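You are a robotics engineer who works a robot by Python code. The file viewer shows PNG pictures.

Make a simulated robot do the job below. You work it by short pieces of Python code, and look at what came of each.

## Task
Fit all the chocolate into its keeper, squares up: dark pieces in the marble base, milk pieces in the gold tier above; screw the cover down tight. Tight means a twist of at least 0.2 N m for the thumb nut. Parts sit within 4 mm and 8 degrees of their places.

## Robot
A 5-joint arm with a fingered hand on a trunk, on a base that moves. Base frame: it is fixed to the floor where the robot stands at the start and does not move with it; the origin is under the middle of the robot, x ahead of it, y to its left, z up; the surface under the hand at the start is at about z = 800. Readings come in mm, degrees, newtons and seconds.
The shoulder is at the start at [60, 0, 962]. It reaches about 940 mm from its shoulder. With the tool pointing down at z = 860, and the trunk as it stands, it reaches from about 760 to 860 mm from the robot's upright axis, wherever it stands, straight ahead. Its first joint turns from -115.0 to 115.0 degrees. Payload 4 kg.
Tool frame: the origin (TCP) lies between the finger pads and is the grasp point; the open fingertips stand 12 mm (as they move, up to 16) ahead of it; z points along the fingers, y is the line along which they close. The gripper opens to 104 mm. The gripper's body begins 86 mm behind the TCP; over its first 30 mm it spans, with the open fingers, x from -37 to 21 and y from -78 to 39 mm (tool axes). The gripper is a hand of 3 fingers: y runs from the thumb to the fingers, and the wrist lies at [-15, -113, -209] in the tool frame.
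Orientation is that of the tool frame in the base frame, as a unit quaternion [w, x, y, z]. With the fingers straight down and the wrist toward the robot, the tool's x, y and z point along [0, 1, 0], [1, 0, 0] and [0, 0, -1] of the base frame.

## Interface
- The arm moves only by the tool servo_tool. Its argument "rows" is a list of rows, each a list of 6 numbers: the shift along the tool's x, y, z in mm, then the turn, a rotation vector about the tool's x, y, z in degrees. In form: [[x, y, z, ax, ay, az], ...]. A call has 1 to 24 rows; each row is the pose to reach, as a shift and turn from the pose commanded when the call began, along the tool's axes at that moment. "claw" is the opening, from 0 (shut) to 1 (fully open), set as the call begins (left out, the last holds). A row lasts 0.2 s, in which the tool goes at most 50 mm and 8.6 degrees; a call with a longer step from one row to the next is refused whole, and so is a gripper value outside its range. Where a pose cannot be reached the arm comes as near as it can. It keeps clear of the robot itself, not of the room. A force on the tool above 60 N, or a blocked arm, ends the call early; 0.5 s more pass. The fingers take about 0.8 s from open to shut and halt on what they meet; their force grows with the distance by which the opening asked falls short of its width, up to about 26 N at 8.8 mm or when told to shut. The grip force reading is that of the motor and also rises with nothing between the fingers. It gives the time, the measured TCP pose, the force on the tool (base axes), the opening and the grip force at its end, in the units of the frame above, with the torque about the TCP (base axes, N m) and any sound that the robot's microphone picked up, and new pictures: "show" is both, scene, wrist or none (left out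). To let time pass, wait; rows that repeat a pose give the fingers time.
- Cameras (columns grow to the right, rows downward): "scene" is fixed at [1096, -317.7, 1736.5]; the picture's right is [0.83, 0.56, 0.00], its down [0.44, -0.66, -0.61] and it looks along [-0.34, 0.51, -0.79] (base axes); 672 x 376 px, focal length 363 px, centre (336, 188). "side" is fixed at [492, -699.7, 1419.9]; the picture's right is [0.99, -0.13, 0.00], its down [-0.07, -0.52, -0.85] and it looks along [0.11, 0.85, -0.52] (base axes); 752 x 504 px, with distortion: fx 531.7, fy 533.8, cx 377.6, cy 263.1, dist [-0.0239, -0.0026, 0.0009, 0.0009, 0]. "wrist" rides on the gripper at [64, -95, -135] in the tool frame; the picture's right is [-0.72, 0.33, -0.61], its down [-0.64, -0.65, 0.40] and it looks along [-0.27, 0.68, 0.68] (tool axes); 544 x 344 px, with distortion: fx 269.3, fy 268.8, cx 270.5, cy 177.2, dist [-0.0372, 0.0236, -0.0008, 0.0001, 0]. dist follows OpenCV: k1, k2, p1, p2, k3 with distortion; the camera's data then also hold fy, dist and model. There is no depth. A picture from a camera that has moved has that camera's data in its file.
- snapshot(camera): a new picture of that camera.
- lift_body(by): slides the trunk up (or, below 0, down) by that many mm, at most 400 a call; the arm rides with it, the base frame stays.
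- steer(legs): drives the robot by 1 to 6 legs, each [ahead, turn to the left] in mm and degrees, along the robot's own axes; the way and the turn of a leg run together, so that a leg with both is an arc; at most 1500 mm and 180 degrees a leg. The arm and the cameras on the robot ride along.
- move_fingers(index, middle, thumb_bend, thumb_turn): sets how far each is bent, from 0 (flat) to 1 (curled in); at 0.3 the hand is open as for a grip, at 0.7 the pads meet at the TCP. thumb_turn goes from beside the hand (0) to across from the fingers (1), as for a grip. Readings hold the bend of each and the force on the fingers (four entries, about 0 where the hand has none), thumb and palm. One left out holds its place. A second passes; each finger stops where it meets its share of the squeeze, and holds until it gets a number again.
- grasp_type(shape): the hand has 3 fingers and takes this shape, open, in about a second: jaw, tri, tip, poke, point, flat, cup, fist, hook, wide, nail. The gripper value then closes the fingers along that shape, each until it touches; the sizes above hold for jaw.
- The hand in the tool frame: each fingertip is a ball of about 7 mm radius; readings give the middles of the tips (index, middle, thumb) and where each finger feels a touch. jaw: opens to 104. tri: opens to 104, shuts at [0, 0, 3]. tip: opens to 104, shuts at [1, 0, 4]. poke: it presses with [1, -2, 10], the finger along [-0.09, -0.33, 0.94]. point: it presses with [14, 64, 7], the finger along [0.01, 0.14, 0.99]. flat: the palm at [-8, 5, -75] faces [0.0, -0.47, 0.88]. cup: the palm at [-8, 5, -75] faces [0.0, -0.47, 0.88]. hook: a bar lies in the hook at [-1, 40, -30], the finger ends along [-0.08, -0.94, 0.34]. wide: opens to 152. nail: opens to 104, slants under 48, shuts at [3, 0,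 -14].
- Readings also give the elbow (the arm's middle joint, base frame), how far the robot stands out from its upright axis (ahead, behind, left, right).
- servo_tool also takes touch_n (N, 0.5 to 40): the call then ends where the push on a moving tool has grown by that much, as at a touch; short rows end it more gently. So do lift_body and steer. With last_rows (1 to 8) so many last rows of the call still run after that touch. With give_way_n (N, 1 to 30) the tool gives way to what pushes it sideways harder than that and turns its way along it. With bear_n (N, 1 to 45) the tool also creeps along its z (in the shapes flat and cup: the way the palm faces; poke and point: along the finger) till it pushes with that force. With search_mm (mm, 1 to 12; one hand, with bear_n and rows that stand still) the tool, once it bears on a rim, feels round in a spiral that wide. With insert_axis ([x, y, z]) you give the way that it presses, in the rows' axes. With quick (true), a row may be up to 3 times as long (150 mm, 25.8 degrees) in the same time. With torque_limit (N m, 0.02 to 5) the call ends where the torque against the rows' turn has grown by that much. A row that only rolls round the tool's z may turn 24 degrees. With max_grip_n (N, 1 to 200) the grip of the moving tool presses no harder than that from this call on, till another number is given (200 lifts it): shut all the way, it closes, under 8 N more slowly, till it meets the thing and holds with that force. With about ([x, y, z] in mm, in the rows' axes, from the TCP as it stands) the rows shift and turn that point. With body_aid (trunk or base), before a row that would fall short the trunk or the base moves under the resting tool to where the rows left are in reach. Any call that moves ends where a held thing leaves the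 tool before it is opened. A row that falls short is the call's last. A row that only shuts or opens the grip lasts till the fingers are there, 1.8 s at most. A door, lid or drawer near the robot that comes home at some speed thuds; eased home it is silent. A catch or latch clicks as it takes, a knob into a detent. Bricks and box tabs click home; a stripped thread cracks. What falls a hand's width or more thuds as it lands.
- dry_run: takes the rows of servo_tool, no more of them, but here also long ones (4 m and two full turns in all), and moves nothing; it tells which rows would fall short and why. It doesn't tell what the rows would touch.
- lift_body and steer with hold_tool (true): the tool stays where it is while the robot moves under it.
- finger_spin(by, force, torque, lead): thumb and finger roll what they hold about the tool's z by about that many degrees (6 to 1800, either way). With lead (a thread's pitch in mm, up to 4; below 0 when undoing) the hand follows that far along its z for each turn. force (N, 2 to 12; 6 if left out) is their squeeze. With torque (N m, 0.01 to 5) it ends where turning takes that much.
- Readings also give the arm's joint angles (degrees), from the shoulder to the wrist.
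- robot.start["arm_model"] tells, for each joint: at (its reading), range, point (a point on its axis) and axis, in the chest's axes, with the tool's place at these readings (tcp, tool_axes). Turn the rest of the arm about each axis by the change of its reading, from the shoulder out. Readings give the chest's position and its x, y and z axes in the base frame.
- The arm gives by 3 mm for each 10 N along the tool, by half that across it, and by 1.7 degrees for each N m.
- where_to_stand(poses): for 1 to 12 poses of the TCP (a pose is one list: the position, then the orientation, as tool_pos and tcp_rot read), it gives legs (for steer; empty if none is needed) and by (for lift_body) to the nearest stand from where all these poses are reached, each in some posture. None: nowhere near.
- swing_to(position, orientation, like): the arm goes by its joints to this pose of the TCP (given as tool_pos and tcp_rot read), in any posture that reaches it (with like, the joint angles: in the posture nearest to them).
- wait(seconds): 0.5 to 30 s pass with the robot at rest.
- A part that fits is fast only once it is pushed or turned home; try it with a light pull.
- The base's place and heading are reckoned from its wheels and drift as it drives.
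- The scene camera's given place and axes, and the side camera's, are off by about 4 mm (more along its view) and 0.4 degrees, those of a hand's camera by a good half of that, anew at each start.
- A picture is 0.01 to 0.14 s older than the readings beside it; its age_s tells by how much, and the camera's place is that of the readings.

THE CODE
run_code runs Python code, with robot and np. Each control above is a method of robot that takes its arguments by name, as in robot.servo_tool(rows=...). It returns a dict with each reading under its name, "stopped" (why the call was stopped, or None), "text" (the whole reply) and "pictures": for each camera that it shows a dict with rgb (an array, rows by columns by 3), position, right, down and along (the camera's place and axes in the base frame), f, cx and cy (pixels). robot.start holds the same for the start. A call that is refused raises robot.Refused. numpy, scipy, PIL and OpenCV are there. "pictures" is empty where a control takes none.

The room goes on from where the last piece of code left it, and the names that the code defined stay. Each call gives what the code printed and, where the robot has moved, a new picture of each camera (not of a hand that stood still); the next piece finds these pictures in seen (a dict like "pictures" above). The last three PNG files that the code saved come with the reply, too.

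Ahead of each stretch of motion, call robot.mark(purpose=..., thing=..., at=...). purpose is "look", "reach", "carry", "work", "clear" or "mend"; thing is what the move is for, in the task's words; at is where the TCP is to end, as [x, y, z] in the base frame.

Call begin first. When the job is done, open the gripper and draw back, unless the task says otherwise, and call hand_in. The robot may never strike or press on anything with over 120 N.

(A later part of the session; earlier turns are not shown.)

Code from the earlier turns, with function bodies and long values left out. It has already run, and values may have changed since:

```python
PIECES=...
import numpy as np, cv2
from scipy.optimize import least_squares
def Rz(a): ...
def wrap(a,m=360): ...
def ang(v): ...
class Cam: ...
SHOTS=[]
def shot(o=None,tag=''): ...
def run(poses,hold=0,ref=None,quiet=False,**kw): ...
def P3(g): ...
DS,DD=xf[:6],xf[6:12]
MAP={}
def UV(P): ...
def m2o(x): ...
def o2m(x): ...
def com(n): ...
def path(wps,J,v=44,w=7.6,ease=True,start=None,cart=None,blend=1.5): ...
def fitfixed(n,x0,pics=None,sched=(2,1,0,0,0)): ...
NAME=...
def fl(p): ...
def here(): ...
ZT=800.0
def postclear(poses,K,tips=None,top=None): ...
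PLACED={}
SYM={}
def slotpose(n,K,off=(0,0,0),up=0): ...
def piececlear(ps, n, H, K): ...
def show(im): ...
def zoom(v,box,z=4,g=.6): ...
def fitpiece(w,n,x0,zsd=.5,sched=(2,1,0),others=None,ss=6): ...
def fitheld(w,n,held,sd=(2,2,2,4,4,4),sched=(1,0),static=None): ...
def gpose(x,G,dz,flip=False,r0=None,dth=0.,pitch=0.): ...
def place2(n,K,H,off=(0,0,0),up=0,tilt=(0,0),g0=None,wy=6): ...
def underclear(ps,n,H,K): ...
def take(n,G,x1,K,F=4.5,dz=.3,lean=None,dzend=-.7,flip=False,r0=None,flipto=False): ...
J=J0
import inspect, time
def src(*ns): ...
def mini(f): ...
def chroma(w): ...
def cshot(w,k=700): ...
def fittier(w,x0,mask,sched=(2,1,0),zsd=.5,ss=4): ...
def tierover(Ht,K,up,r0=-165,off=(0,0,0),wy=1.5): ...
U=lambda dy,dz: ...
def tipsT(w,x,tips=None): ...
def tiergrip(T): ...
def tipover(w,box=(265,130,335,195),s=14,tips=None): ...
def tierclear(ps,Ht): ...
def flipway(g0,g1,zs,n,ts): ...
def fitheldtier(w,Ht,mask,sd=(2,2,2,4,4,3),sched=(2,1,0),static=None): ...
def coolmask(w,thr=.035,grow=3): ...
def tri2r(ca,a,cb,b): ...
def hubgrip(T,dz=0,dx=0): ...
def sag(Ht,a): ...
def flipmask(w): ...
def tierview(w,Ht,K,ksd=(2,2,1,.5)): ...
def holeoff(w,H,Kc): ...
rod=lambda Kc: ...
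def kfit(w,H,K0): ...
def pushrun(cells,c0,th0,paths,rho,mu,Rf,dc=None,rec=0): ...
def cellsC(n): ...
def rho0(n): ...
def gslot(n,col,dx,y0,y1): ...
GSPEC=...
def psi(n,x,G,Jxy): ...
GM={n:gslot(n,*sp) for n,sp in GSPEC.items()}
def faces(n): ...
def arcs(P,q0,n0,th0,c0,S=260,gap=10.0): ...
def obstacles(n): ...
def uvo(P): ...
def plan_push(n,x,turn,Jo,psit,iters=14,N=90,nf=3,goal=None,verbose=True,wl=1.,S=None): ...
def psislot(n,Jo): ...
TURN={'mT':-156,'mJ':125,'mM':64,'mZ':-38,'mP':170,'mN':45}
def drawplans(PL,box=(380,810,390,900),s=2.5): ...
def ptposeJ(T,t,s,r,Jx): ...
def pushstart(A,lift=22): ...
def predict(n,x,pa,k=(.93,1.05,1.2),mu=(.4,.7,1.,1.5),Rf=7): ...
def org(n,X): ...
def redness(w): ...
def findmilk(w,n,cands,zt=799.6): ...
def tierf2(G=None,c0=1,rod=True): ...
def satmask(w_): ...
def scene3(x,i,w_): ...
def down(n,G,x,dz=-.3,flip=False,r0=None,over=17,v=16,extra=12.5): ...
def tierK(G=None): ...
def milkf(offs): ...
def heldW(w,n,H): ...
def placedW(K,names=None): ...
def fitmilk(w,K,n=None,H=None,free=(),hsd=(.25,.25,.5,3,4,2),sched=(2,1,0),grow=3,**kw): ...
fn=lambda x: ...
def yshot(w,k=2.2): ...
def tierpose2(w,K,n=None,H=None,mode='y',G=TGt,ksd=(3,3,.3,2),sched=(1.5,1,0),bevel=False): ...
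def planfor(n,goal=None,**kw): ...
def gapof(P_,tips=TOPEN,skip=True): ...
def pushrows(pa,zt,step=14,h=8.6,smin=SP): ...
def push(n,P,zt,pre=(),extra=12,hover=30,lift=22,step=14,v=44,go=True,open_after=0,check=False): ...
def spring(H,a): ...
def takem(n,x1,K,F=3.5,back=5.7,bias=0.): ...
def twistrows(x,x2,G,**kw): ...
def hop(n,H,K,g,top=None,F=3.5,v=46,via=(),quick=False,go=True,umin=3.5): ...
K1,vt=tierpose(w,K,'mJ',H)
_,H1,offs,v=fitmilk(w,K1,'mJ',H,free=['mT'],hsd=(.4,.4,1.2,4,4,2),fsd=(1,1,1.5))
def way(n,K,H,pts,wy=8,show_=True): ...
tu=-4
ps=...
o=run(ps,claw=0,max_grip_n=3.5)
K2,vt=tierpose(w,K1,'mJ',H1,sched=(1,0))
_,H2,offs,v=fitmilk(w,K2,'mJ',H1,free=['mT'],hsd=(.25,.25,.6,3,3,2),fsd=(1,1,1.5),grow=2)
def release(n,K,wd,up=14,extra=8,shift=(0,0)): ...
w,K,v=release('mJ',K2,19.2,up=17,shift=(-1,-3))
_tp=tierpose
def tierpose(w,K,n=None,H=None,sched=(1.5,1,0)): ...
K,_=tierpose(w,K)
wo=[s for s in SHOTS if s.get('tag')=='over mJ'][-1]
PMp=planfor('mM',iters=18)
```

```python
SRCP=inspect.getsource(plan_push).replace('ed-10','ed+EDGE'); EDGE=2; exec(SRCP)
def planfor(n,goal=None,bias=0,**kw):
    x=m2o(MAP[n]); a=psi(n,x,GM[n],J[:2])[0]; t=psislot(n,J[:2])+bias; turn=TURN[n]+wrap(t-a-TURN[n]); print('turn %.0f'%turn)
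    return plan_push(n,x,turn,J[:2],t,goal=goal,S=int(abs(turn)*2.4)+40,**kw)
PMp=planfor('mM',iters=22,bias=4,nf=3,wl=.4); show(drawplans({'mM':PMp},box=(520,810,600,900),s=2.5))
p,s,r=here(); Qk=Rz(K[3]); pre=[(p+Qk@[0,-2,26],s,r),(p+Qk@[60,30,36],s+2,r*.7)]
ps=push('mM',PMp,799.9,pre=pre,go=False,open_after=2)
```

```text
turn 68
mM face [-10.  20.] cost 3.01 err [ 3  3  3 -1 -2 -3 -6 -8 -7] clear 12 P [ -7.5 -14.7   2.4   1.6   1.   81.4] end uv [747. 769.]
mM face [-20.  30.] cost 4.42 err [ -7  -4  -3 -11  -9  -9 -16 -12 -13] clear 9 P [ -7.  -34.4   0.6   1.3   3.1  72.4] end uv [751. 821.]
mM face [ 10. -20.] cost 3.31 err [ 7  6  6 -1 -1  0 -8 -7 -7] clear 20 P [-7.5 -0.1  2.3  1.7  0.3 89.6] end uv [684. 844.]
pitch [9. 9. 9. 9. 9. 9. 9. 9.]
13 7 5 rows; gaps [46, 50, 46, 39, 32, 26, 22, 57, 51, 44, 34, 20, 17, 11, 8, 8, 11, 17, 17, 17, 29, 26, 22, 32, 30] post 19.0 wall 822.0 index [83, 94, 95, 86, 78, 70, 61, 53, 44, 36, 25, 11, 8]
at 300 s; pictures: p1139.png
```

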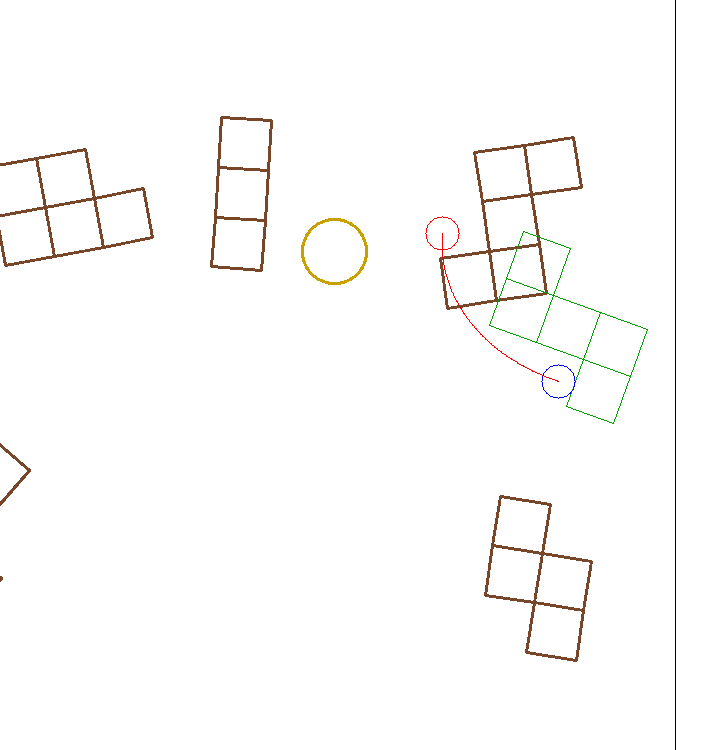

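```python
w,x1,v=push('mM',PMp,799.9,pre=pre,open_after=2); show(v.pic(4,.7))
```

```text
pitch [9. 9. 9. 9. 9. 9. 9. 9.]
13 7 5 rows; gaps [46, 50, 46, 39, 32, 26, 22, 57, 51, 44, 34, 20, 17, 11, 8, 8, 11, 17, 17, 17, 29, 26, 22, 32, 30] post 19.0 wall 822.0 index [83, 94, 95, 86, 78, 70, 61, 53, 44, 36, 25, 11, 8]
Traceback (most recent call last):
  File "code244", line 1, in <module>
    w,x1,v=push('mM',PMp,799.9,pre=pre,open_after=2); show(v.pic(4,.7))
           ~~~~^^^^^^^^^^^^^^^^^^^^^^^^^^^^^^^^^^^^^
  File "code234", line 10, in push
    t=dry(ps[len(ps0)-1:]); assert t.startswith('every row'),t
                                   ~~~~~~~~~~~~^^^^^^^^^^^^^
AssertionError: would fall short: row 1 (row 1: the arm can't take that pose from this posture; short by 357.0 mm and 21.0 degrees; another posture of the arm reaches the last pose; with body_aid the robot looks for a place from which the rows are in reach)
fingertips at the last pose, as now bent (base frame): [[1017.0, -4.0, 824.0], [1005.0, -19.0, 879.0], [978.0, -20.0, 832.0]]
at 300 s; pictures: scene, wrist, side
```

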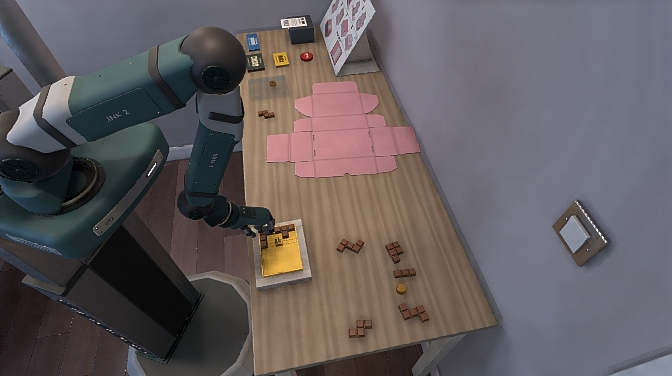

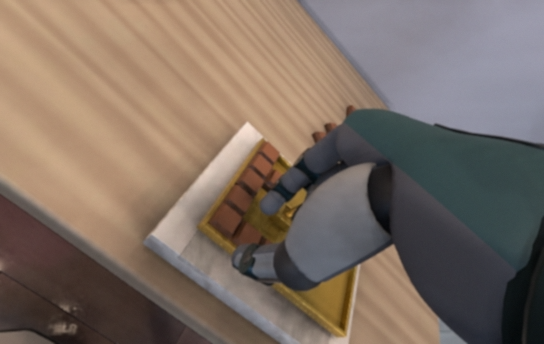

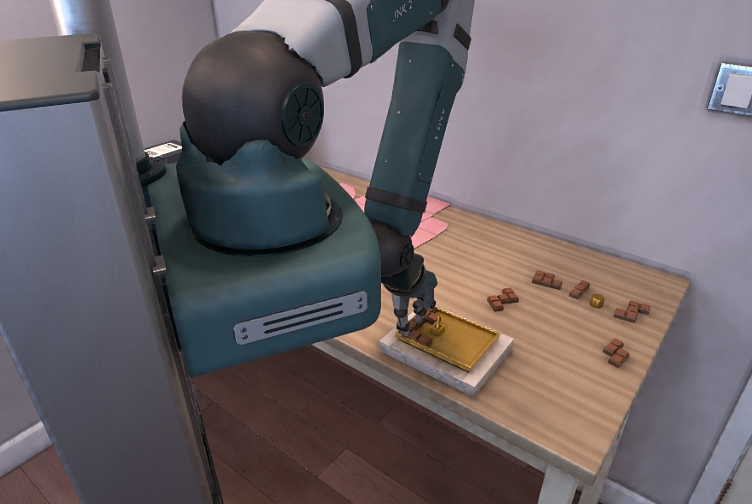

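```python
SRCPUSH=inspect.getsource(push).replace("dry(ps[len(ps0)-1:])","dry(ps if len(ps)<=24 else ps[:len(ps0)-1]+ps[len(ps0)-1::2])"); exec(SRCPUSH)
w,x1,v=push('mM',PMp,799.9,pre=pre,open_after=2); show(v.pic(4,.7))
```

```text
pitch [9. 9. 9. 9. 9. 9. 9. 9.]
13 7 5 rows; gaps [46, 50, 46, 39, 32, 26, 22, 57, 51, 44, 34, 20, 17, 11, 8, 8, 11, 17, 17, 17, 29, 26, 22, 32, 30] post 19.0 wall 822.0 index [83, 94, 95, 86, 78, 70, 61, 53, 44, 36, 25, 11, 8]
t=304.4 at [1008.4   59.3  836. ] rd-cmd [array([-1.7, -0.6, -0.3]), array([-1.5, -1.8, -1.3])] [-0.07  0.06  0.06] F [-0.4, 1.2, -0.1] w 96.9 grip 0.0
silhouette 0.26 [1084.1   72.9  799.9   54.6]
mM fit [1082.91   71.48  800.31   55.23] sd [0.31 0.14 0.38 0.28] rms 1.4
piece off the plan by [0.4 0.8 0. ] 0.6
t=307.0 at [999.2  -9.7 832.2] rd-cmd [array([1. , 0.8, 0.7]), array([-1.1,  1. , -0.3])] [ 0.16 -0.14 -0.13] F [0.9, -0.5, 0.3] w 96.9 grip 0.0
t=308.3 at [1069.4    4.2  842. ] rd-cmd [array([ 0.2, -0.3,  0.5]), array([ 1.8, -0.9, -0.1])] [-0.13  0.21 -0.02] F [-0.6, 0.5, 0.0] w 56.8 grip 0.0
silhouette 0.72 [1073.5   30.   799.9  118.8]
mM fit [1072.1    29.67  800.7   119.61] sd [0.11 0.03 0.15 0.07] rms 1.4
centre [1071.7   28.9  119.6] predicted [[1068.6, 25.5, 121.2], [1070.2, 24.5, 116.2], [1071.2, 22.5, 110.4]] twist left -4.9
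at 308 s; pictures: scene, wrist, side, p1140.png
```

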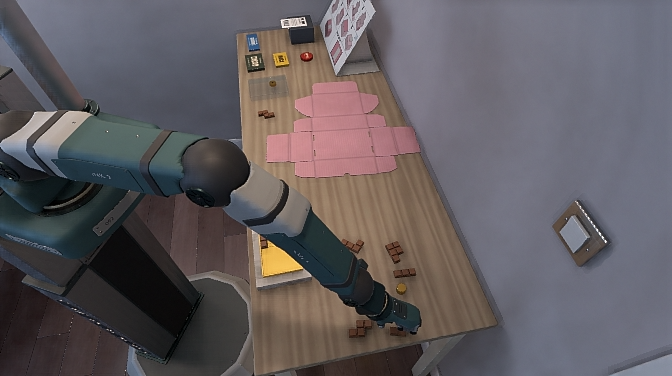

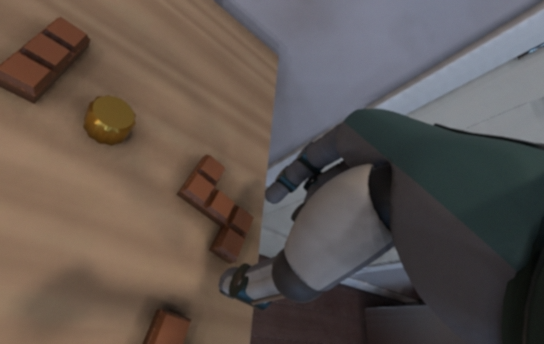

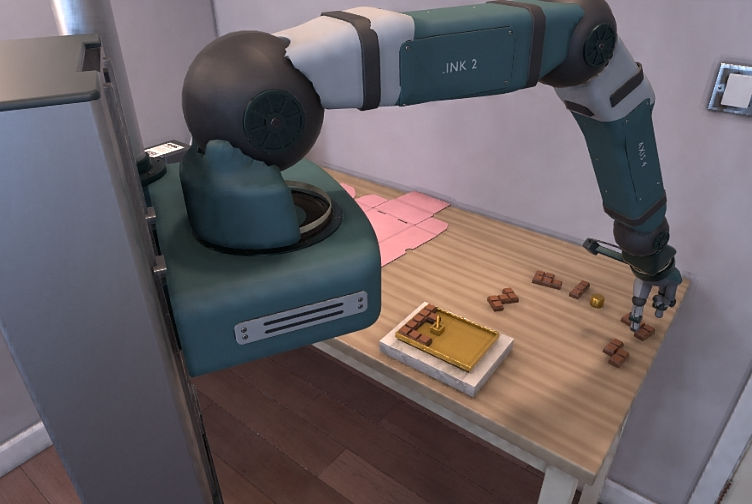

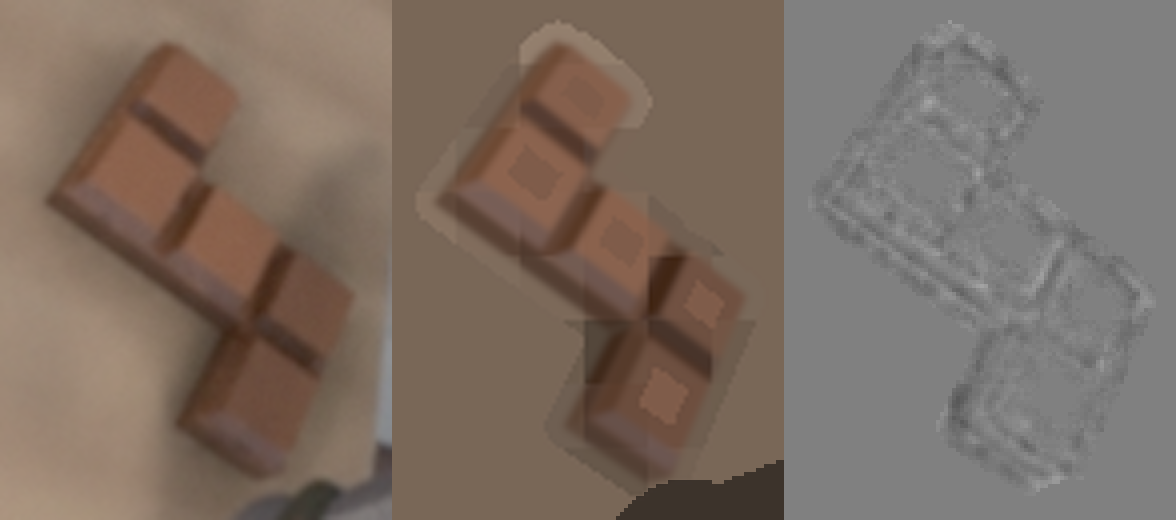

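```python
GSPEC['mM']=(3,-1.7,0,1); GM['mM']=gslot('mM',*GSPEC['mM'])
g,wd,ph=gpose(x1,GM['mM'],.3); print(ph,gpose(slotpose('mM',K),GM['mM'],0)[2]); robot.mark(purpose='reach',thing=NAME['mM'],at=fl(g[0]))
w,x4,v,H=take('mM',GM['mM'],x1,K,F=4.5,lean=ph)
p,s,r=here(); robot.mark(purpose='carry',thing=NAME['mM'],at=fl(gpose(slotpose('mM',K),GM['mM'],0)[0][0]))
o=run([P3((p+[0,0,z],s,r)) for z in (5,14)],claw=0,max_grip_n=4.5); w=shot(o,'lifted mM'); print(o['finger forces'])
H1,v=fitheld(w,'mM',H,sd=(.5,2,3,3,12,3),sched=(4,3,2,1,0)); show(v.pic(4,.7))
```

```text
-5.723236170598342 -3.033073034045391
t=309.4 at [1072.3    9.4  812.9] rd-cmd [array([ 0.4,  1.5, -1.4]), array([-0.3,  0.1,  0.8])] [ 0.03 -0.01 -0.04] F [0.2, 0.2, 0.6] w 51.4 grip 0.0
['touch: [-, -, [5.0, -38.1, 11.3]]']
mM fit [1071.8    29.37  799.96  119.64] sd [0.1  0.03 0.11 0.08] rms 1.4
tilt -5.7 balls on piece [array([-17.5,  43.5,   9.5]), array([-17.9, -23.7,   8.9])] want ((-18.3, 36.4), (-18.3, -15.6))
shift [-0.6  0.5  0. ]
t=310.3 at [1072.3    9.6  813. ] rd-cmd [array([ 0.4,  1.2, -0.9]), array([-0.2, -0.2,  1.5])] [ 0.02 -0.03 -0.01] F [0.2, 0.9, 3.0] w 33.0 grip 4.3
['mean force: [-0.33, -0.01, 1.24]', 'touch: [[1.5, 21.2, 7.5], -, [2.8, -26.0, 9.3]]']
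mM fit [1071.47   29.46  799.82  119.2 ] sd [0.09 0.03 0.1  0.08] rms 1.3
balls on piece [array([-18.2,  36. ,   9.7]), array([-17.4, -14.7,   8.9])] [2.1, 0.0, 0.0, 0.1, 3.6, 0.0]
lean -5.7 twist -0.4
t=311.2 at [1071.1    9.2  811.8] rd-cmd [array([0.2, 1.3, 2. ]), array([ 0.1, -0.5,  3.2])] [ 0.02 -0.01 -0.03] F [0.7, -0.4, 3.7] w 33.4 grip 4.0
['touch: [[0.9, 21.4, 6.3], -, [1.0, -22.7, 6.6]]']
mM fit [1070.32   29.25  798.94  119.77] sd [0.1  0.03 0.11 0.08] rms 1.3
[array([-18.1,  35.8,   9.3]), array([-17.5, -14.3,   8.6])] [6.2, 0.0, 0.1, 0.1, 6.8, 0.0]
t=312.0 at [1071.     9.2  825.4] rd-cmd [array([ 0. ,  0.4, -2.3]), array([-0.8, -0.4, -0.7])] [ 0.02 -0.01 -0.02] F [-0.3, 0.4, -0.2] w 33.6 grip 4.7
['touch: [[0.8, 18.3, 5.1], -, [-0.9, -19.7, 5.3]]']
[4.4, 0.0, 0.1, 0.1, 4.4, 0.1]
held mM [-0.32 -0.14 -1.16 -0.37  2.89  0.14] sd [0.09 0.15 0.15 0.22 0.16 0.13] rms 1.6 balls [[-18.2, 35.9, 9.8], [-17.2, -15.1, 9.0]]
at 312 s; pictures: scene, wrist, side, p1141.png
```

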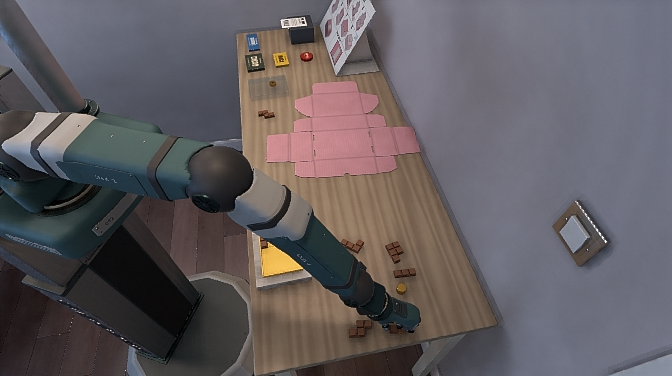

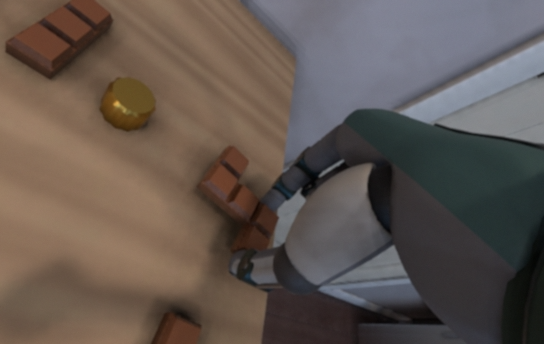

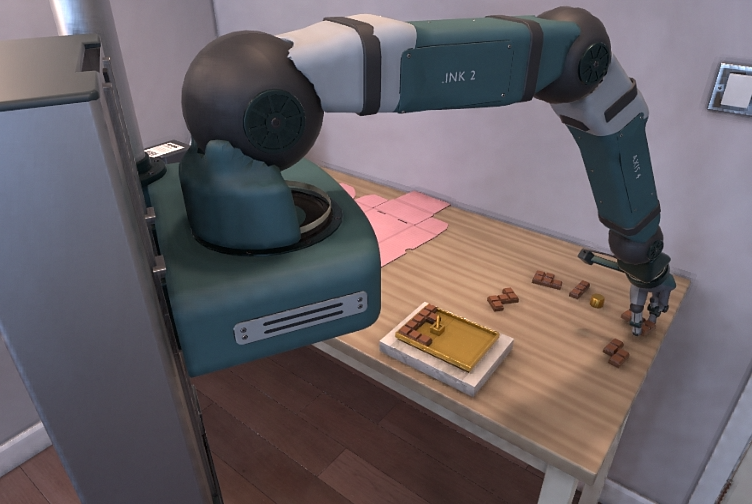

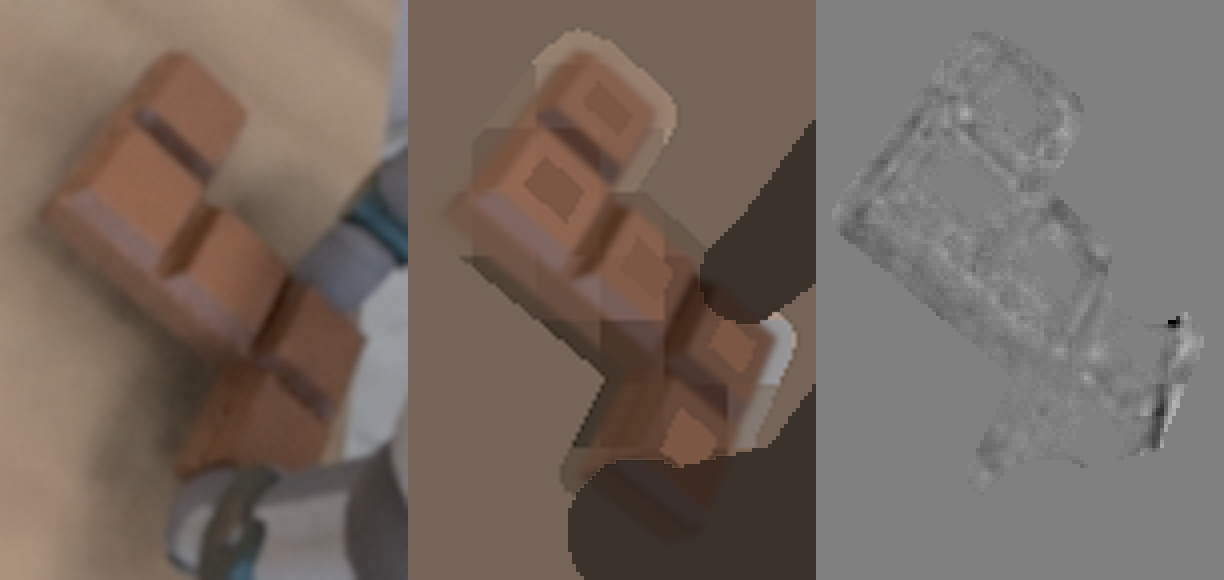

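```python
Hx=spring(H1,-1.5); g,e=place2('mM',K,Hx,off=(-1,-2,0),up=17.5); print(e)
p,s,r=here(); V=lambda a,b,z:(np.r_[(K[:3]+Rz(K[3])@[a,b,0])[:2],z],g[1],g[2]); d=V(60,-25,0)[0][:2]-p[:2]; d/=np.linalg.norm(d)
ps=path([(np.r_[p[:2]+d*60,858],s,r),V(75,0,869),V(22,-52,869),V(-3,-52,868)],J,v=60,blend=.8,ease=False)
ps=[P3((np.r_[p[:2]+d*14,p[2]+10],s,r))]+ps+[P3((g[0]+Rz(K[3])@[0,-8,3],g[1],g[2])),P3(g)]
print(len(ps),[round(float(np.linalg.norm(b[0]-a[0]))) for a,b in zip(ps[:-1],ps[1:])],underclear(ps[1:],'mM',Hx,K),piececlear(ps,'mM',Hx,K),postclear(ps,K,top=20),[uvo(q[0][None])[0].round().tolist() for q in ps])
```

```text
[-0.1  -1.31 -0.02]
11 [37, 54, 54, 54, 54, 54, 54, 42, 13, 9] (4.8, 9.0) (0.0, 7.5) (4.3, 'pose', 10, 'part', 5) [[750.0, 747.0], [730.0, 719.0], [699.0, 676.0], [667.0, 632.0], [635.0, 588.0], [603.0, 544.0], [570.0, 501.0], [533.0, 461.0], [494.0, 446.0], [493.0, 458.0], [493.0, 466.0]]
at 312 s; pictures: none, as the robot has not moved
```

```python
d=V(95,-25,0)[0][:2]-p[:2]; d/=np.linalg.norm(d)
ps=[P3((np.r_[p[:2]+d*14,p[2]+10],s,r))]
ps+=path([(np.r_[p[:2]+d*60,858],s,r),V(95,-22,869)],J,v=66,blend=.8,ease=False,start=ps[-1])
ps+=[P3(V(58,-50,869)),P3(V(22,-55,869)),P3(V(-1,-52,868)),P3((g[0]+Rz(K[3])@[0,-7,3],g[1],g[2])),P3(g)]
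uc,pc,hc=underclear(ps[1:],'mM',Hx,K),piececlear(ps,'mM',Hx,K),postclear(ps,K,top=20); print(len(ps),[round(float(np.linalg.norm(b[0]-a[0]))) for a,b in zip(ps[:-1],ps[1:])],uc,pc,hc)
assert uc[0]>3.5 and pc[0]>4 and hc[0]>3 and piececlear(ps[:-3],'mM',Hx,K)[0]>8
o=run(ps,claw=0,max_grip_n=3.5,quick=True); MAP.pop('mM'); w=shot(o,'over slot mM')
K1,vt=tierpose(w,K,'mM',Hx); _,H2,offs,v=fitmilk(w,K1,'mM',Hx,free=list(PLACED),hsd=(.4,.4,1.2,4,4,2),fsd=(.5,.5,.7)); show(zoom(v,(160,130,320,300),z=4,g=.7))
```

```text
11 [63, 63, 63, 63, 63, 46, 36, 23, 14, 8] (4.8, 9.0) (5.5, 10.0) (4.3, 'pose', 10, 'part', 5)
STOP: stopped in row 8: the held thing left the tool; the commanded pose is now the measured one
t=313.9 at [733.4 -77.6 868.1] rd-cmd [array([ 56.2, -60.1,   3.5]), array([ 56.7, -59.2,   3.7])] [  0.16  -0.35 -13.68] F [-0.4, 0.4, 0.9] w 17.2 grip 0.1
['stopped in row 8: the held thing left the tool; the commanded pose is now the measured one']
tier [699.65   3.06 826.01 -42.77] moved (u,v,z) [-0.53 -0.61  0.71] spread [-0.02  0.53 -0.66  0.05]
fit still moving 0.94
pocket [699.65   3.06 826.01 -42.77] lean [ 0. -0.] rms 3.0
 held moved [-0.58 -0.35 -0.69 16.09 -1.78  8.46] sd [0.18 0.27 0.38 0.74 0.44 0.49]
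 off slot (du,dv,dyaw,up,tilt u,v) [ 85.01  -2.73  -5.    20.24 -15.77   2.19] balls [[-13.0, 31.4, 2.3], [-17.9, 0.8, 11.2]]
  mT [-0.57  0.75  0.02] sd [0.02 0.02 0.04]
  mJ [-0.69 -0.78  0.08] sd [0.01 0.01 0.03]
at 314 s; pictures: scene, wrist, side, p1142.png
```

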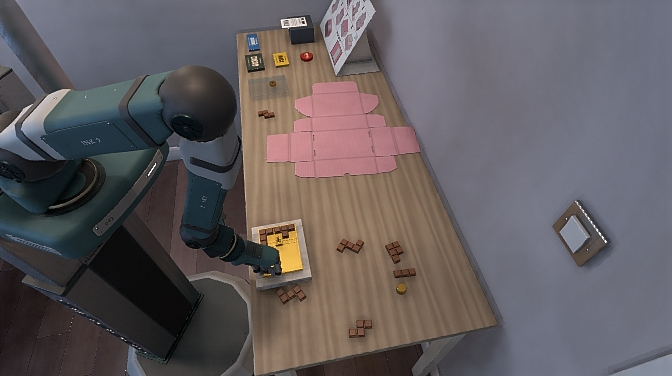

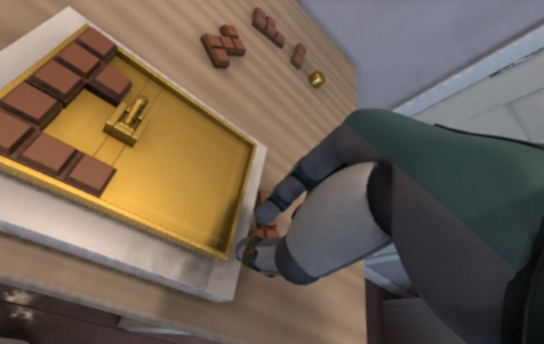

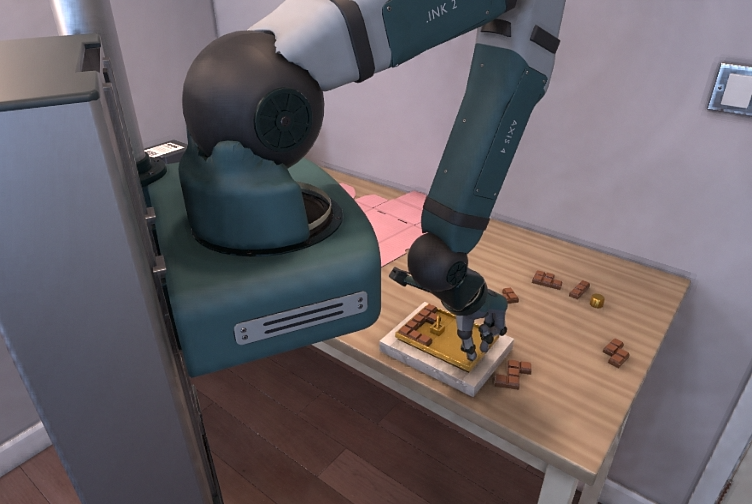

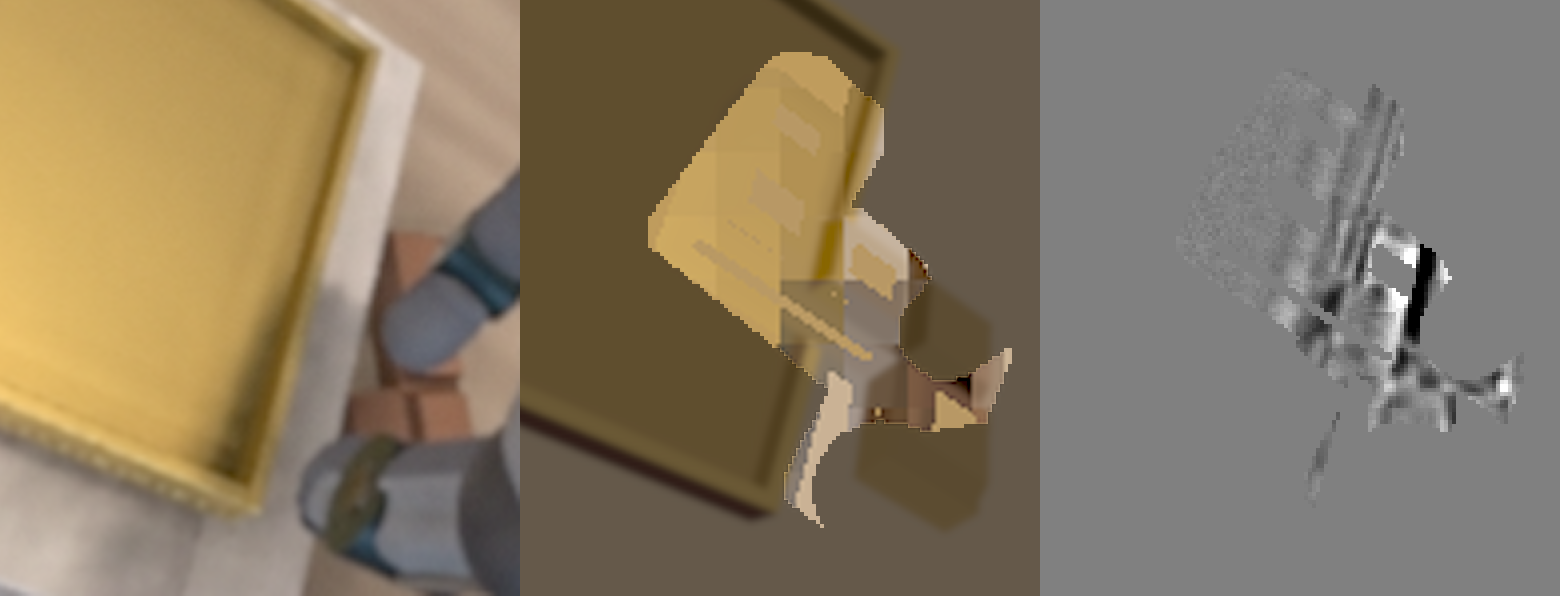

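```python
import time
pics={c:robot.snapshot(camera=c)['pictures'][c] for c in ('scene','side','wrist')}
from PIL import Image
import cv2
a=cv2.resize(pics['scene']['rgb'][240:340,220:350],None,fx=7,fy=7,interpolation=cv2.INTER_CUBIC)
b=cv2.resize(pics['side']['rgb'][310:420,420:570],None,fx=6,fy=6,interpolation=cv2.INTER_CUBIC)
Image.fromarray(a).save('/tmp/a.png');Image.fromarray(b).save('/tmp/b.png')
Image.fromarray(cv2.resize(pics['wrist']['rgb'],None,fx=2,fy=2,interpolation=cv2.INTER_CUBIC)).save('/tmp/c.png')
print(mini(push))
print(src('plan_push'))
print(MAP)
print(K,K1,here(),J)
```

```text
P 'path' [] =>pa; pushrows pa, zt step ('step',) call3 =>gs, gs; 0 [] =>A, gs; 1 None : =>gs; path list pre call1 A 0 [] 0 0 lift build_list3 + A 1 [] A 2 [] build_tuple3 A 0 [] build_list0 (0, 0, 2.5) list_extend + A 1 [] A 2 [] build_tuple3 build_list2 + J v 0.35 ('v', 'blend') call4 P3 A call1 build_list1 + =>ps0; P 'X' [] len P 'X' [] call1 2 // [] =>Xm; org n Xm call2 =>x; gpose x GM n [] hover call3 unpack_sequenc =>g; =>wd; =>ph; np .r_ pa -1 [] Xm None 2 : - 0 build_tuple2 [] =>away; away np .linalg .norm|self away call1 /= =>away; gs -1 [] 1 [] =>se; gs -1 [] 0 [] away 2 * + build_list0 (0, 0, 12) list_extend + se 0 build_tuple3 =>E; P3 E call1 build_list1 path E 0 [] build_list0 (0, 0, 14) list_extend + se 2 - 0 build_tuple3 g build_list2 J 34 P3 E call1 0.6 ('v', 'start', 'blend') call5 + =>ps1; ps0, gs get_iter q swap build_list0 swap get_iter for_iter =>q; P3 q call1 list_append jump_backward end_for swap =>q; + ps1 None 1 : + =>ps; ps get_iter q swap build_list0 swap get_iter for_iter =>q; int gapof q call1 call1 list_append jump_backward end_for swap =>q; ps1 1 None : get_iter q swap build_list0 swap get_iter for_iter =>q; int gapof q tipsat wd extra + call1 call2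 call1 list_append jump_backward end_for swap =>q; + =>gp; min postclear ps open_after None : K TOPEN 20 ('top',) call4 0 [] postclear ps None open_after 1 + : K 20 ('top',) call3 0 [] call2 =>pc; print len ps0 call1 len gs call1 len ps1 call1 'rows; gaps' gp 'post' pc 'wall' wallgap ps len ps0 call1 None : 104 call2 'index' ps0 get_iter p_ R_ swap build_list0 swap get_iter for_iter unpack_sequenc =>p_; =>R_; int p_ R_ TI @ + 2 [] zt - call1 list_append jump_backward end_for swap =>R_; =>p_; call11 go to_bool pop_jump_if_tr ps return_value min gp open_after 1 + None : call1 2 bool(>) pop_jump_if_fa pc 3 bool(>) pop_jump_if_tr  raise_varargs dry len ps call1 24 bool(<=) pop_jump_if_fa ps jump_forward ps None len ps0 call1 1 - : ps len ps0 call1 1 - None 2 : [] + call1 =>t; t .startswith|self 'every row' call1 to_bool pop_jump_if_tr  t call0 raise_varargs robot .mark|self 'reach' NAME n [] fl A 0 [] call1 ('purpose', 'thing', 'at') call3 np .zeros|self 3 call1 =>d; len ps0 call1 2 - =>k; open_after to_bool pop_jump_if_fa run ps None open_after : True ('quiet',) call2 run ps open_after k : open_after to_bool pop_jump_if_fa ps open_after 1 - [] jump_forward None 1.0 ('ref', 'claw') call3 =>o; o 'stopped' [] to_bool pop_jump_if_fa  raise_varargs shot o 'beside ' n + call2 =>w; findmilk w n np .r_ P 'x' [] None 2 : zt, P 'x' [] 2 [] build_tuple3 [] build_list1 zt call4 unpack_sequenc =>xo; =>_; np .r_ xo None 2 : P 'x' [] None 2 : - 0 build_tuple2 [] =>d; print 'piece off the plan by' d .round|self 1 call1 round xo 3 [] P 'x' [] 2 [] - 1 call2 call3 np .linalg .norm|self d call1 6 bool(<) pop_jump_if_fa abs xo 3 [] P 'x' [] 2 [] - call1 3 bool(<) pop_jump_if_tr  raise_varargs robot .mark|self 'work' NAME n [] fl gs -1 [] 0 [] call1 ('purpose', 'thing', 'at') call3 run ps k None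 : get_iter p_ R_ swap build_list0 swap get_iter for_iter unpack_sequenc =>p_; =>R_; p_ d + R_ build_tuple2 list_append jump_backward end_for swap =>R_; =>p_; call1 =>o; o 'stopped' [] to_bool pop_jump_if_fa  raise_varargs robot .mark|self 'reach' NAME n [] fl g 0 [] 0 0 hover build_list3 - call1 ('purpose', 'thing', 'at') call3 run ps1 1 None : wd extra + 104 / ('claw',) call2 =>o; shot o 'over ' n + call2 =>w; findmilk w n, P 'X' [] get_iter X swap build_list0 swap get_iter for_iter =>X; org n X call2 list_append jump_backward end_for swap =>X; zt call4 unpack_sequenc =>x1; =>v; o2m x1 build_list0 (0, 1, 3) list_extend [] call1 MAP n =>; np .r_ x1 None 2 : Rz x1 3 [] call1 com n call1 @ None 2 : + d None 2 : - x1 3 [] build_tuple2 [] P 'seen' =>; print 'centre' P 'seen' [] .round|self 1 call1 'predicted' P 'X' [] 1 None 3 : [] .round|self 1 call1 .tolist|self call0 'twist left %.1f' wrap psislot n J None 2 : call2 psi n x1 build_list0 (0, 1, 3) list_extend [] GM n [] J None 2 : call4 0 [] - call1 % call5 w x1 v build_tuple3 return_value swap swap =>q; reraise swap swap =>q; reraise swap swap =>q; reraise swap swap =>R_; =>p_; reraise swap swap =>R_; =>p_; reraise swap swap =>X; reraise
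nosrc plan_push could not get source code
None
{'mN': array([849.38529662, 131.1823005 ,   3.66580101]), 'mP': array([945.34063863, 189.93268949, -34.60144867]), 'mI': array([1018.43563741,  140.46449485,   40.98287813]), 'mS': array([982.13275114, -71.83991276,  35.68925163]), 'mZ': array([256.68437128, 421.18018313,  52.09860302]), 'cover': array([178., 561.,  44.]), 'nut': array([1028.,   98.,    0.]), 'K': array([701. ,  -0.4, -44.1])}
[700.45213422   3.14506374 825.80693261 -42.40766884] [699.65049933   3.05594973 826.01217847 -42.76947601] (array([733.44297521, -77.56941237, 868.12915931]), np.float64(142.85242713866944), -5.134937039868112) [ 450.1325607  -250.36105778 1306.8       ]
at 314 s; pictures: a.png, b.png, c.png
```

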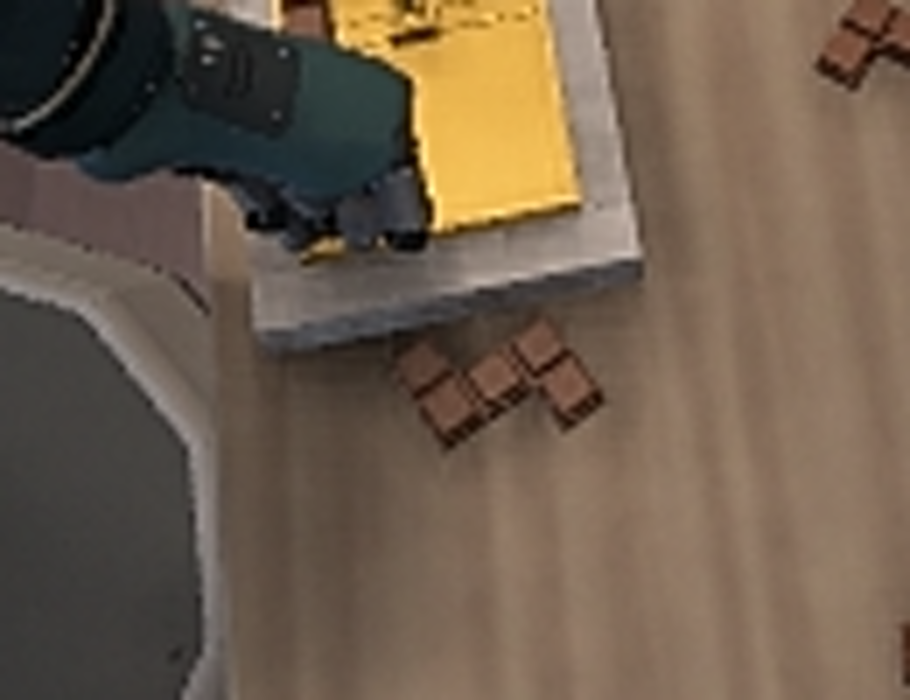

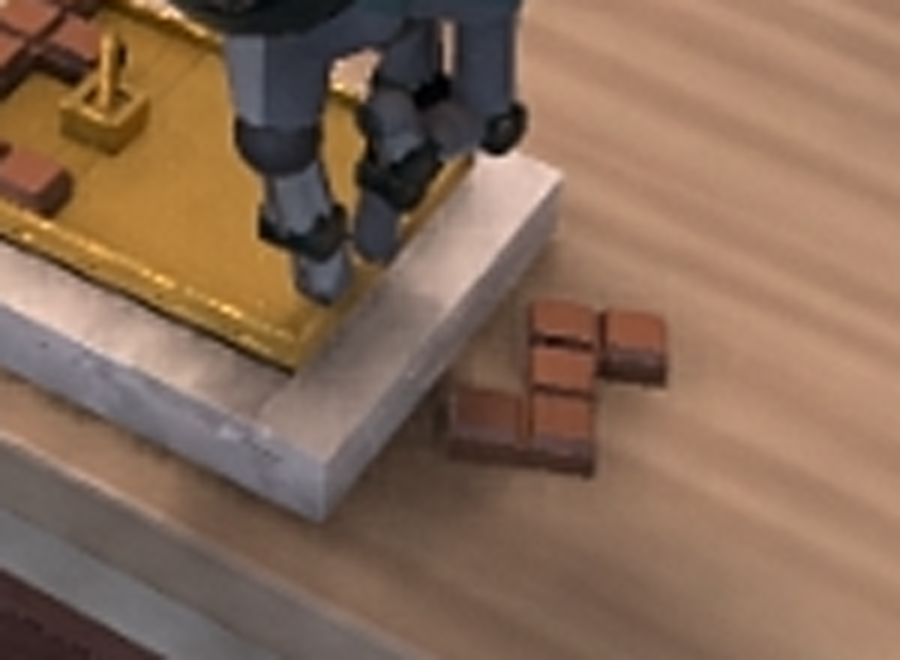

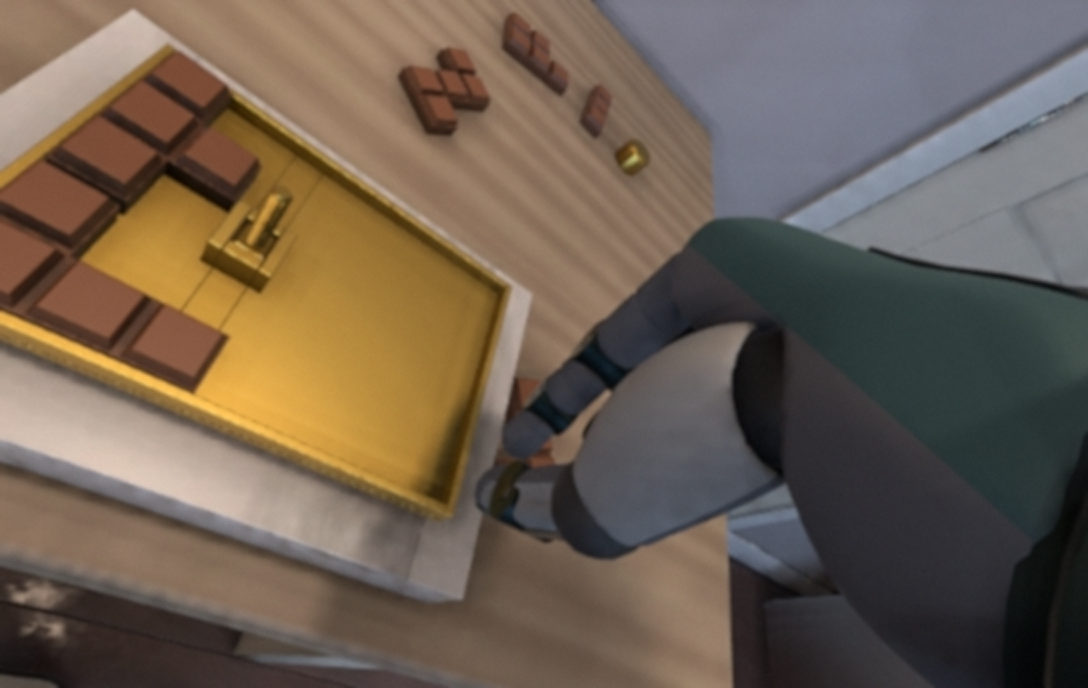

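```python
print(PIECES['mM'],GM['mM'],SYM['mM'],com('mM'))
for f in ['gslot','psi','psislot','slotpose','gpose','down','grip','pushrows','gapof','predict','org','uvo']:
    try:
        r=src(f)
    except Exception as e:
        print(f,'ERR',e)
```

```text
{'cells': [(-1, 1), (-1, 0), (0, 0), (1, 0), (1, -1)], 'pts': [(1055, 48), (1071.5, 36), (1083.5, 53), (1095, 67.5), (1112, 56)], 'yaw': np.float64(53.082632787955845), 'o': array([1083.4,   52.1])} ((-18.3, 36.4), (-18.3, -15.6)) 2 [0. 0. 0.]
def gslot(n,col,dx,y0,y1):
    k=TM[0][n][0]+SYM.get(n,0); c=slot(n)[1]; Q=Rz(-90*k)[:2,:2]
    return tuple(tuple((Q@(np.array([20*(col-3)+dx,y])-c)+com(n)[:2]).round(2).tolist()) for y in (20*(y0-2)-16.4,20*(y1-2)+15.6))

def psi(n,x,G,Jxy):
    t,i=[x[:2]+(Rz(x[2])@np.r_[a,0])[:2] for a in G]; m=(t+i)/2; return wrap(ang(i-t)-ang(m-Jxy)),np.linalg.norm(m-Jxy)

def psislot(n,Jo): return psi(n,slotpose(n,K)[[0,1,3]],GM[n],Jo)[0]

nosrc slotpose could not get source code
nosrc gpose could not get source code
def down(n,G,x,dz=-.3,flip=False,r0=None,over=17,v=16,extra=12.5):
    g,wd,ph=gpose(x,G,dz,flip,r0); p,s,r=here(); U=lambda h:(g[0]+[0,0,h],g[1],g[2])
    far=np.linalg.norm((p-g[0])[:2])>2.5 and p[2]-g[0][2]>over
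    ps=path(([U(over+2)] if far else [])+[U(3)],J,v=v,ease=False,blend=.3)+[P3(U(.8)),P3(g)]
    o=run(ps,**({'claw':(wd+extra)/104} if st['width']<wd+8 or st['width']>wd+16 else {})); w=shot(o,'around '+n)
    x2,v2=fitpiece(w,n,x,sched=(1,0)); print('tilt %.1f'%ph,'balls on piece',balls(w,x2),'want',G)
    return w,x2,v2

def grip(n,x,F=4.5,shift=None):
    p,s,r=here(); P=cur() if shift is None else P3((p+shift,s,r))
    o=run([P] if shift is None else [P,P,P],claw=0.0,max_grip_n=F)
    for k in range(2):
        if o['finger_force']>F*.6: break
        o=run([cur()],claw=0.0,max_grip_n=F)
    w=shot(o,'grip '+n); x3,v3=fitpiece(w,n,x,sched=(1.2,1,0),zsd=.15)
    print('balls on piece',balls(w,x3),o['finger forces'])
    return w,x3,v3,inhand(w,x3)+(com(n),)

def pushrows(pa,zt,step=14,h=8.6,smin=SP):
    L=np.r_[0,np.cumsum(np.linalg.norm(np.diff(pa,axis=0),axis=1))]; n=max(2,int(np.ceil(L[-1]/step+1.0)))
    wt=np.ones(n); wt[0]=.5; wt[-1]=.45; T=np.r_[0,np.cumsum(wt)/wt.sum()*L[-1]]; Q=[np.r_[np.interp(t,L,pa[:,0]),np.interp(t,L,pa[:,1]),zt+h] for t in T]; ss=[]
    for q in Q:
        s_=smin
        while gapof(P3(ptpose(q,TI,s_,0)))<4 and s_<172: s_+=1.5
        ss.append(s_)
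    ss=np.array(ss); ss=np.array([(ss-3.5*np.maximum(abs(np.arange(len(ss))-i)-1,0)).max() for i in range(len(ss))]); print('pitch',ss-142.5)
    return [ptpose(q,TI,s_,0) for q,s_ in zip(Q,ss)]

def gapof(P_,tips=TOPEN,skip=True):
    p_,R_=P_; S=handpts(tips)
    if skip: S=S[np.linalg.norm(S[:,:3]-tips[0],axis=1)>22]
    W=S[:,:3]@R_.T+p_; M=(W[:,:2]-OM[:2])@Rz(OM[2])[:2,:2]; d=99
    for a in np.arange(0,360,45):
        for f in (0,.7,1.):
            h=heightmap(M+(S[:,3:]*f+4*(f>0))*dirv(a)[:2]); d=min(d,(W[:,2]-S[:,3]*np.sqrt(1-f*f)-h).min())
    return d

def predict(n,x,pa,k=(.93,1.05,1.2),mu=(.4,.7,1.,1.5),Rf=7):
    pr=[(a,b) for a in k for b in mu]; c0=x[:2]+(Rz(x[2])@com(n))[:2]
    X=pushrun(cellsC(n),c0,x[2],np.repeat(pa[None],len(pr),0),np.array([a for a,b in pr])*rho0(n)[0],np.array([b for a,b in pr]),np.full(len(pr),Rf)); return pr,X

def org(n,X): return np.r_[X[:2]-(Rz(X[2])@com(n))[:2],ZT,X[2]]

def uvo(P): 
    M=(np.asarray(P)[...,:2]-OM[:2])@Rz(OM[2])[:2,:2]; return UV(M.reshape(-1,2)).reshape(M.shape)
at 314 s; pictures: none, as the robot has not moved
```

```python
print(mini(plan_push)); print(mini(gpose)); print(mini(slotpose))
camD=Cam(dict(pics['side'])).moved(DD)
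# rough centre from the side picture
def back(cam,px,z):
    f=lambda q:cam.uv(np.array([[q[0],q[1],z]]))[0,:2]-px
    return least_squares(f,[750,-100]).x
c=back(camD,np.array([420+563/6-.5,310+362/6-.5]),811.5); a=back(camD,np.array([420+563/6-.5,310+410/6-.5]),811.5); b=back(camD,np.array([420+563/6-.5,310+318/6-.5]),811.5)
print(c,ang(b-a),np.linalg.norm(b-a))
out=fitfixed('mM',np.r_[c,ang(b-a)],pics)
print(UV(np.array([o_[:2] for o_ in out])),[m2o(o_) for o_ in out])
```

```text
make_cell make_cell make_cell make_cell make_cell make_cell make_cell make_cell make_cell make_cell make_cell make_cell make_cell make_cell make_cell make_cell make_cell make_cell make_cell cellsC n call1 =>C; x None 2 : Rz x 2 [] call1 com n call1 @ None 2 : + =>c0; rho0 n call1 0 [] =>ru; np .sign|self turn call1 =>sg; np .array|self GM n [] call1 com n call1 None 2 : - =>G, G; .mean|self 0 call1 =>gm; ang G 1 [] G 0 [] - call1 =>ga; PM 'rho' [] get_iter r m swap build_list0 swap get_iter for_iter =>r; PM 'mu' [] get_iter get_iter for_iter =>m, r; ru * m build_tuple2 list_append jump_backward end_for jump_backward end_for =>pert; =>r; =>m; len pert call1 =>M; np .array|self pert get_iter p swap build_list0 swap get_iter for_iter =>p; p 0 [] list_append jump_backward end_for swap =>p; call1 =>rho; np .array|self pert get_iter p swap build_list0 swap get_iter for_iter =>p; p 1 [] list_append jump_backward end_for swap =>p; call1 =>mu; np .random .default_rng|self 3 call1 =>r2; r2 .uniform|self 6.2 7.4 M call3 =>Rf; r2 .uniform|self -1 1 M 2 build_tuple2 call3 =>dc; obstacles n call1 =>ob; ob np .linalg .norm|self ob None None : None 2 : build_tuple2 [] c0 - 1 ('axis',) call2 200 < [] =>ob; len ob call1 to_bool pop_jump_if_tr np .array|self build_list0 (9000.0, 9000.0, 1.0) list_extend build_list1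 call1 =>ob; abs np .radians|self turn call1 call1 42 * 4 + =>L0; S to_bool pop_jump_if_tr int L0 0.5 / call1 20 + =>S; ang c0 Jo - call1 =>az0; goal pop_jump_if_no K None 2 : jump_forward goal =>goal; C Jo M Rf S az0 c0 dc ga gm goal mu ob psit rho turn wl x build_tuple18 <fn> make_function set_function_a =>ev; sorted faces n call1 sg build_tuple1 <fn> make_function set_function_a ('key',) call2 None nf : =>fs; build_list0 =>res; fs get_iter extended_arg for_iter unpack_sequenc =>q0; =>n0; np .array|self n0 1 [] unary_negative n0 0 [] build_list2 call1 =>t0; np .array|self 4 np .sign|self q0 t0 @ call1 * 0 sg 2.3 * sg 2.3 * sg 2.3 * L0 build_list6 call1 =>mean; np .array|self 3 15 0.6 0.6 0.6 L0 0.15 * build_list6 call1 =>sd; range iters call1 get_iter for_iter =>it; mean sd rng .standard_normal|self N 6 build_tuple2 call1 * + =>P; mean P 0 =>; P None None : 0 build_tuple2 [] .clip|self -7.5 7.5 call2 P None None : 0 build_tuple2 =>; P None None : 2 5 : build_tuple2 [] .clip|self -5 5 call2 P None None : 2 5 : build_tuple2 =>; ev P q0 n0 call3 0 [] =>c; P np .argsort|self c call1 None N 7 // : [] =>E; E .mean|self 0 call1 =>mean; 0.6 E .std|self 0 call1 * 1.25 * 0.4 sd * 0.7 * + =>sd; jump_backward end_for ev mean None [] q0 n0 call3 unpack_sequenc =>c; =>e; =>cl; =>pa; =>X; res .append|self dict c 0 [] e 0 [] cl 0 [] pa 0 [] X 0 [] mean q0 n0 build_tuple2 c0 x .copy|self call0 ('cost', 'e', 'cl', 'path', 'X', 'P', 'face', 'c0', 'x') call9 call1 verbose to_bool pop_jump_if_tr extended_arg jump_backward print n 'face' q0 .round|self call0 'cost %.2f' c 0 [] % 'err' e 0 [] .round|self call0 .astype|self int call1 'clear %.0f' cl 0 [] % 'P' mean .round|self 1 call1 'end uv' uvo X 0 M 2 // build_tuple2 [] call1 .round|self call0 call11 extended_arg jump_backward end_for min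 res <fn> make_function ('key',) call2 return_value swap swap =>m; =>r; reraise swap swap =>p; reraise swap swap =>p; reraise
G get_iter a swap build_list0 swap get_iter for_iter =>a; np .r_ a 0 [] a 1 [] 0.0 build_tuple3 [] list_append jump_backward end_for swap =>a; unpack_sequenc =>t, i; Rz x 3 [] call1 =>Rp, x; None 3 : Rp, t i + @ 2 / + 0 0 dz build_list3 + =>mid; np .linalg .norm|self i, t - call1 12.8 - =>wd; 0.0 =>ph; np .zeros|self 3 call1 =>ax, r0; pop_jump_if_no flip to_bool pop_jump_if_fa -165 jump_forward 0 jump_forward r0 =>r; range 3 call1 get_iter for_iter =>k; abs np .tan|self ph call1 call1 =>tn; 0.2 wd 2 / 6.0 + 11.7 4 tn * + build_list3 0.0 wd unary_negative 2 / 6.8 - 11.5 6 tn * + dth + build_list3 build_tuple2 =>N; grasp_pose mid, ax 7.8 5 tn * + * np .sin|self ph call1 * + ang Rp, i t - @ call1 J N flip, r ('flip', 'r0') call6 =>g; g 2 [] =>r; poseR build_list0 g list_extend J list_append call6 call0 0 [] =>R; np .arcsin|self R (2, 0) [] call1 =>ph; R build_list0 (1, 0, 0) list_extend @ =>ax; 0 ax 2 =>; ax np .linalg .norm|self ax call1 /= =>ax; jump_backward end_for g wd np .degrees|self ph call1 build_tuple3 return_value swap swap =>a; reraise
n 0 [] 'd' bool(==) pop_jump_if_fa TD jump_forward TM 0 [] n [] 0 [] SYM .get|self n 0 call2 + =>k, K; 3 [] 90 k * + off 2 [] + =>yaw, K; None 3 : Rz K 3 [] call1 np .r_ slot n call1 1 [] off None 2 : + LAYER 'floor' [] call0 up + build_tuple2 [] @ + =>c; np .r_ c Rz yaw call1 com n call1 @ - yaw build_tuple2 [] return_value
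[797.12018685 -75.58602696] 70.42092282014397 37.35364169370918
mM scene [797.2 -77.7  70.4] 5.6
mM side [796.1 -78.4  70.6] 4.0
[[615.97108845 512.05959505]
 [615.66823776 510.72826683]] [array([797.55188658, -70.08286293,  71.91967453]), array([796.41143804, -70.83354961,  72.09947667])]
at 314 s; pictures: none, as the robot has not moved
```

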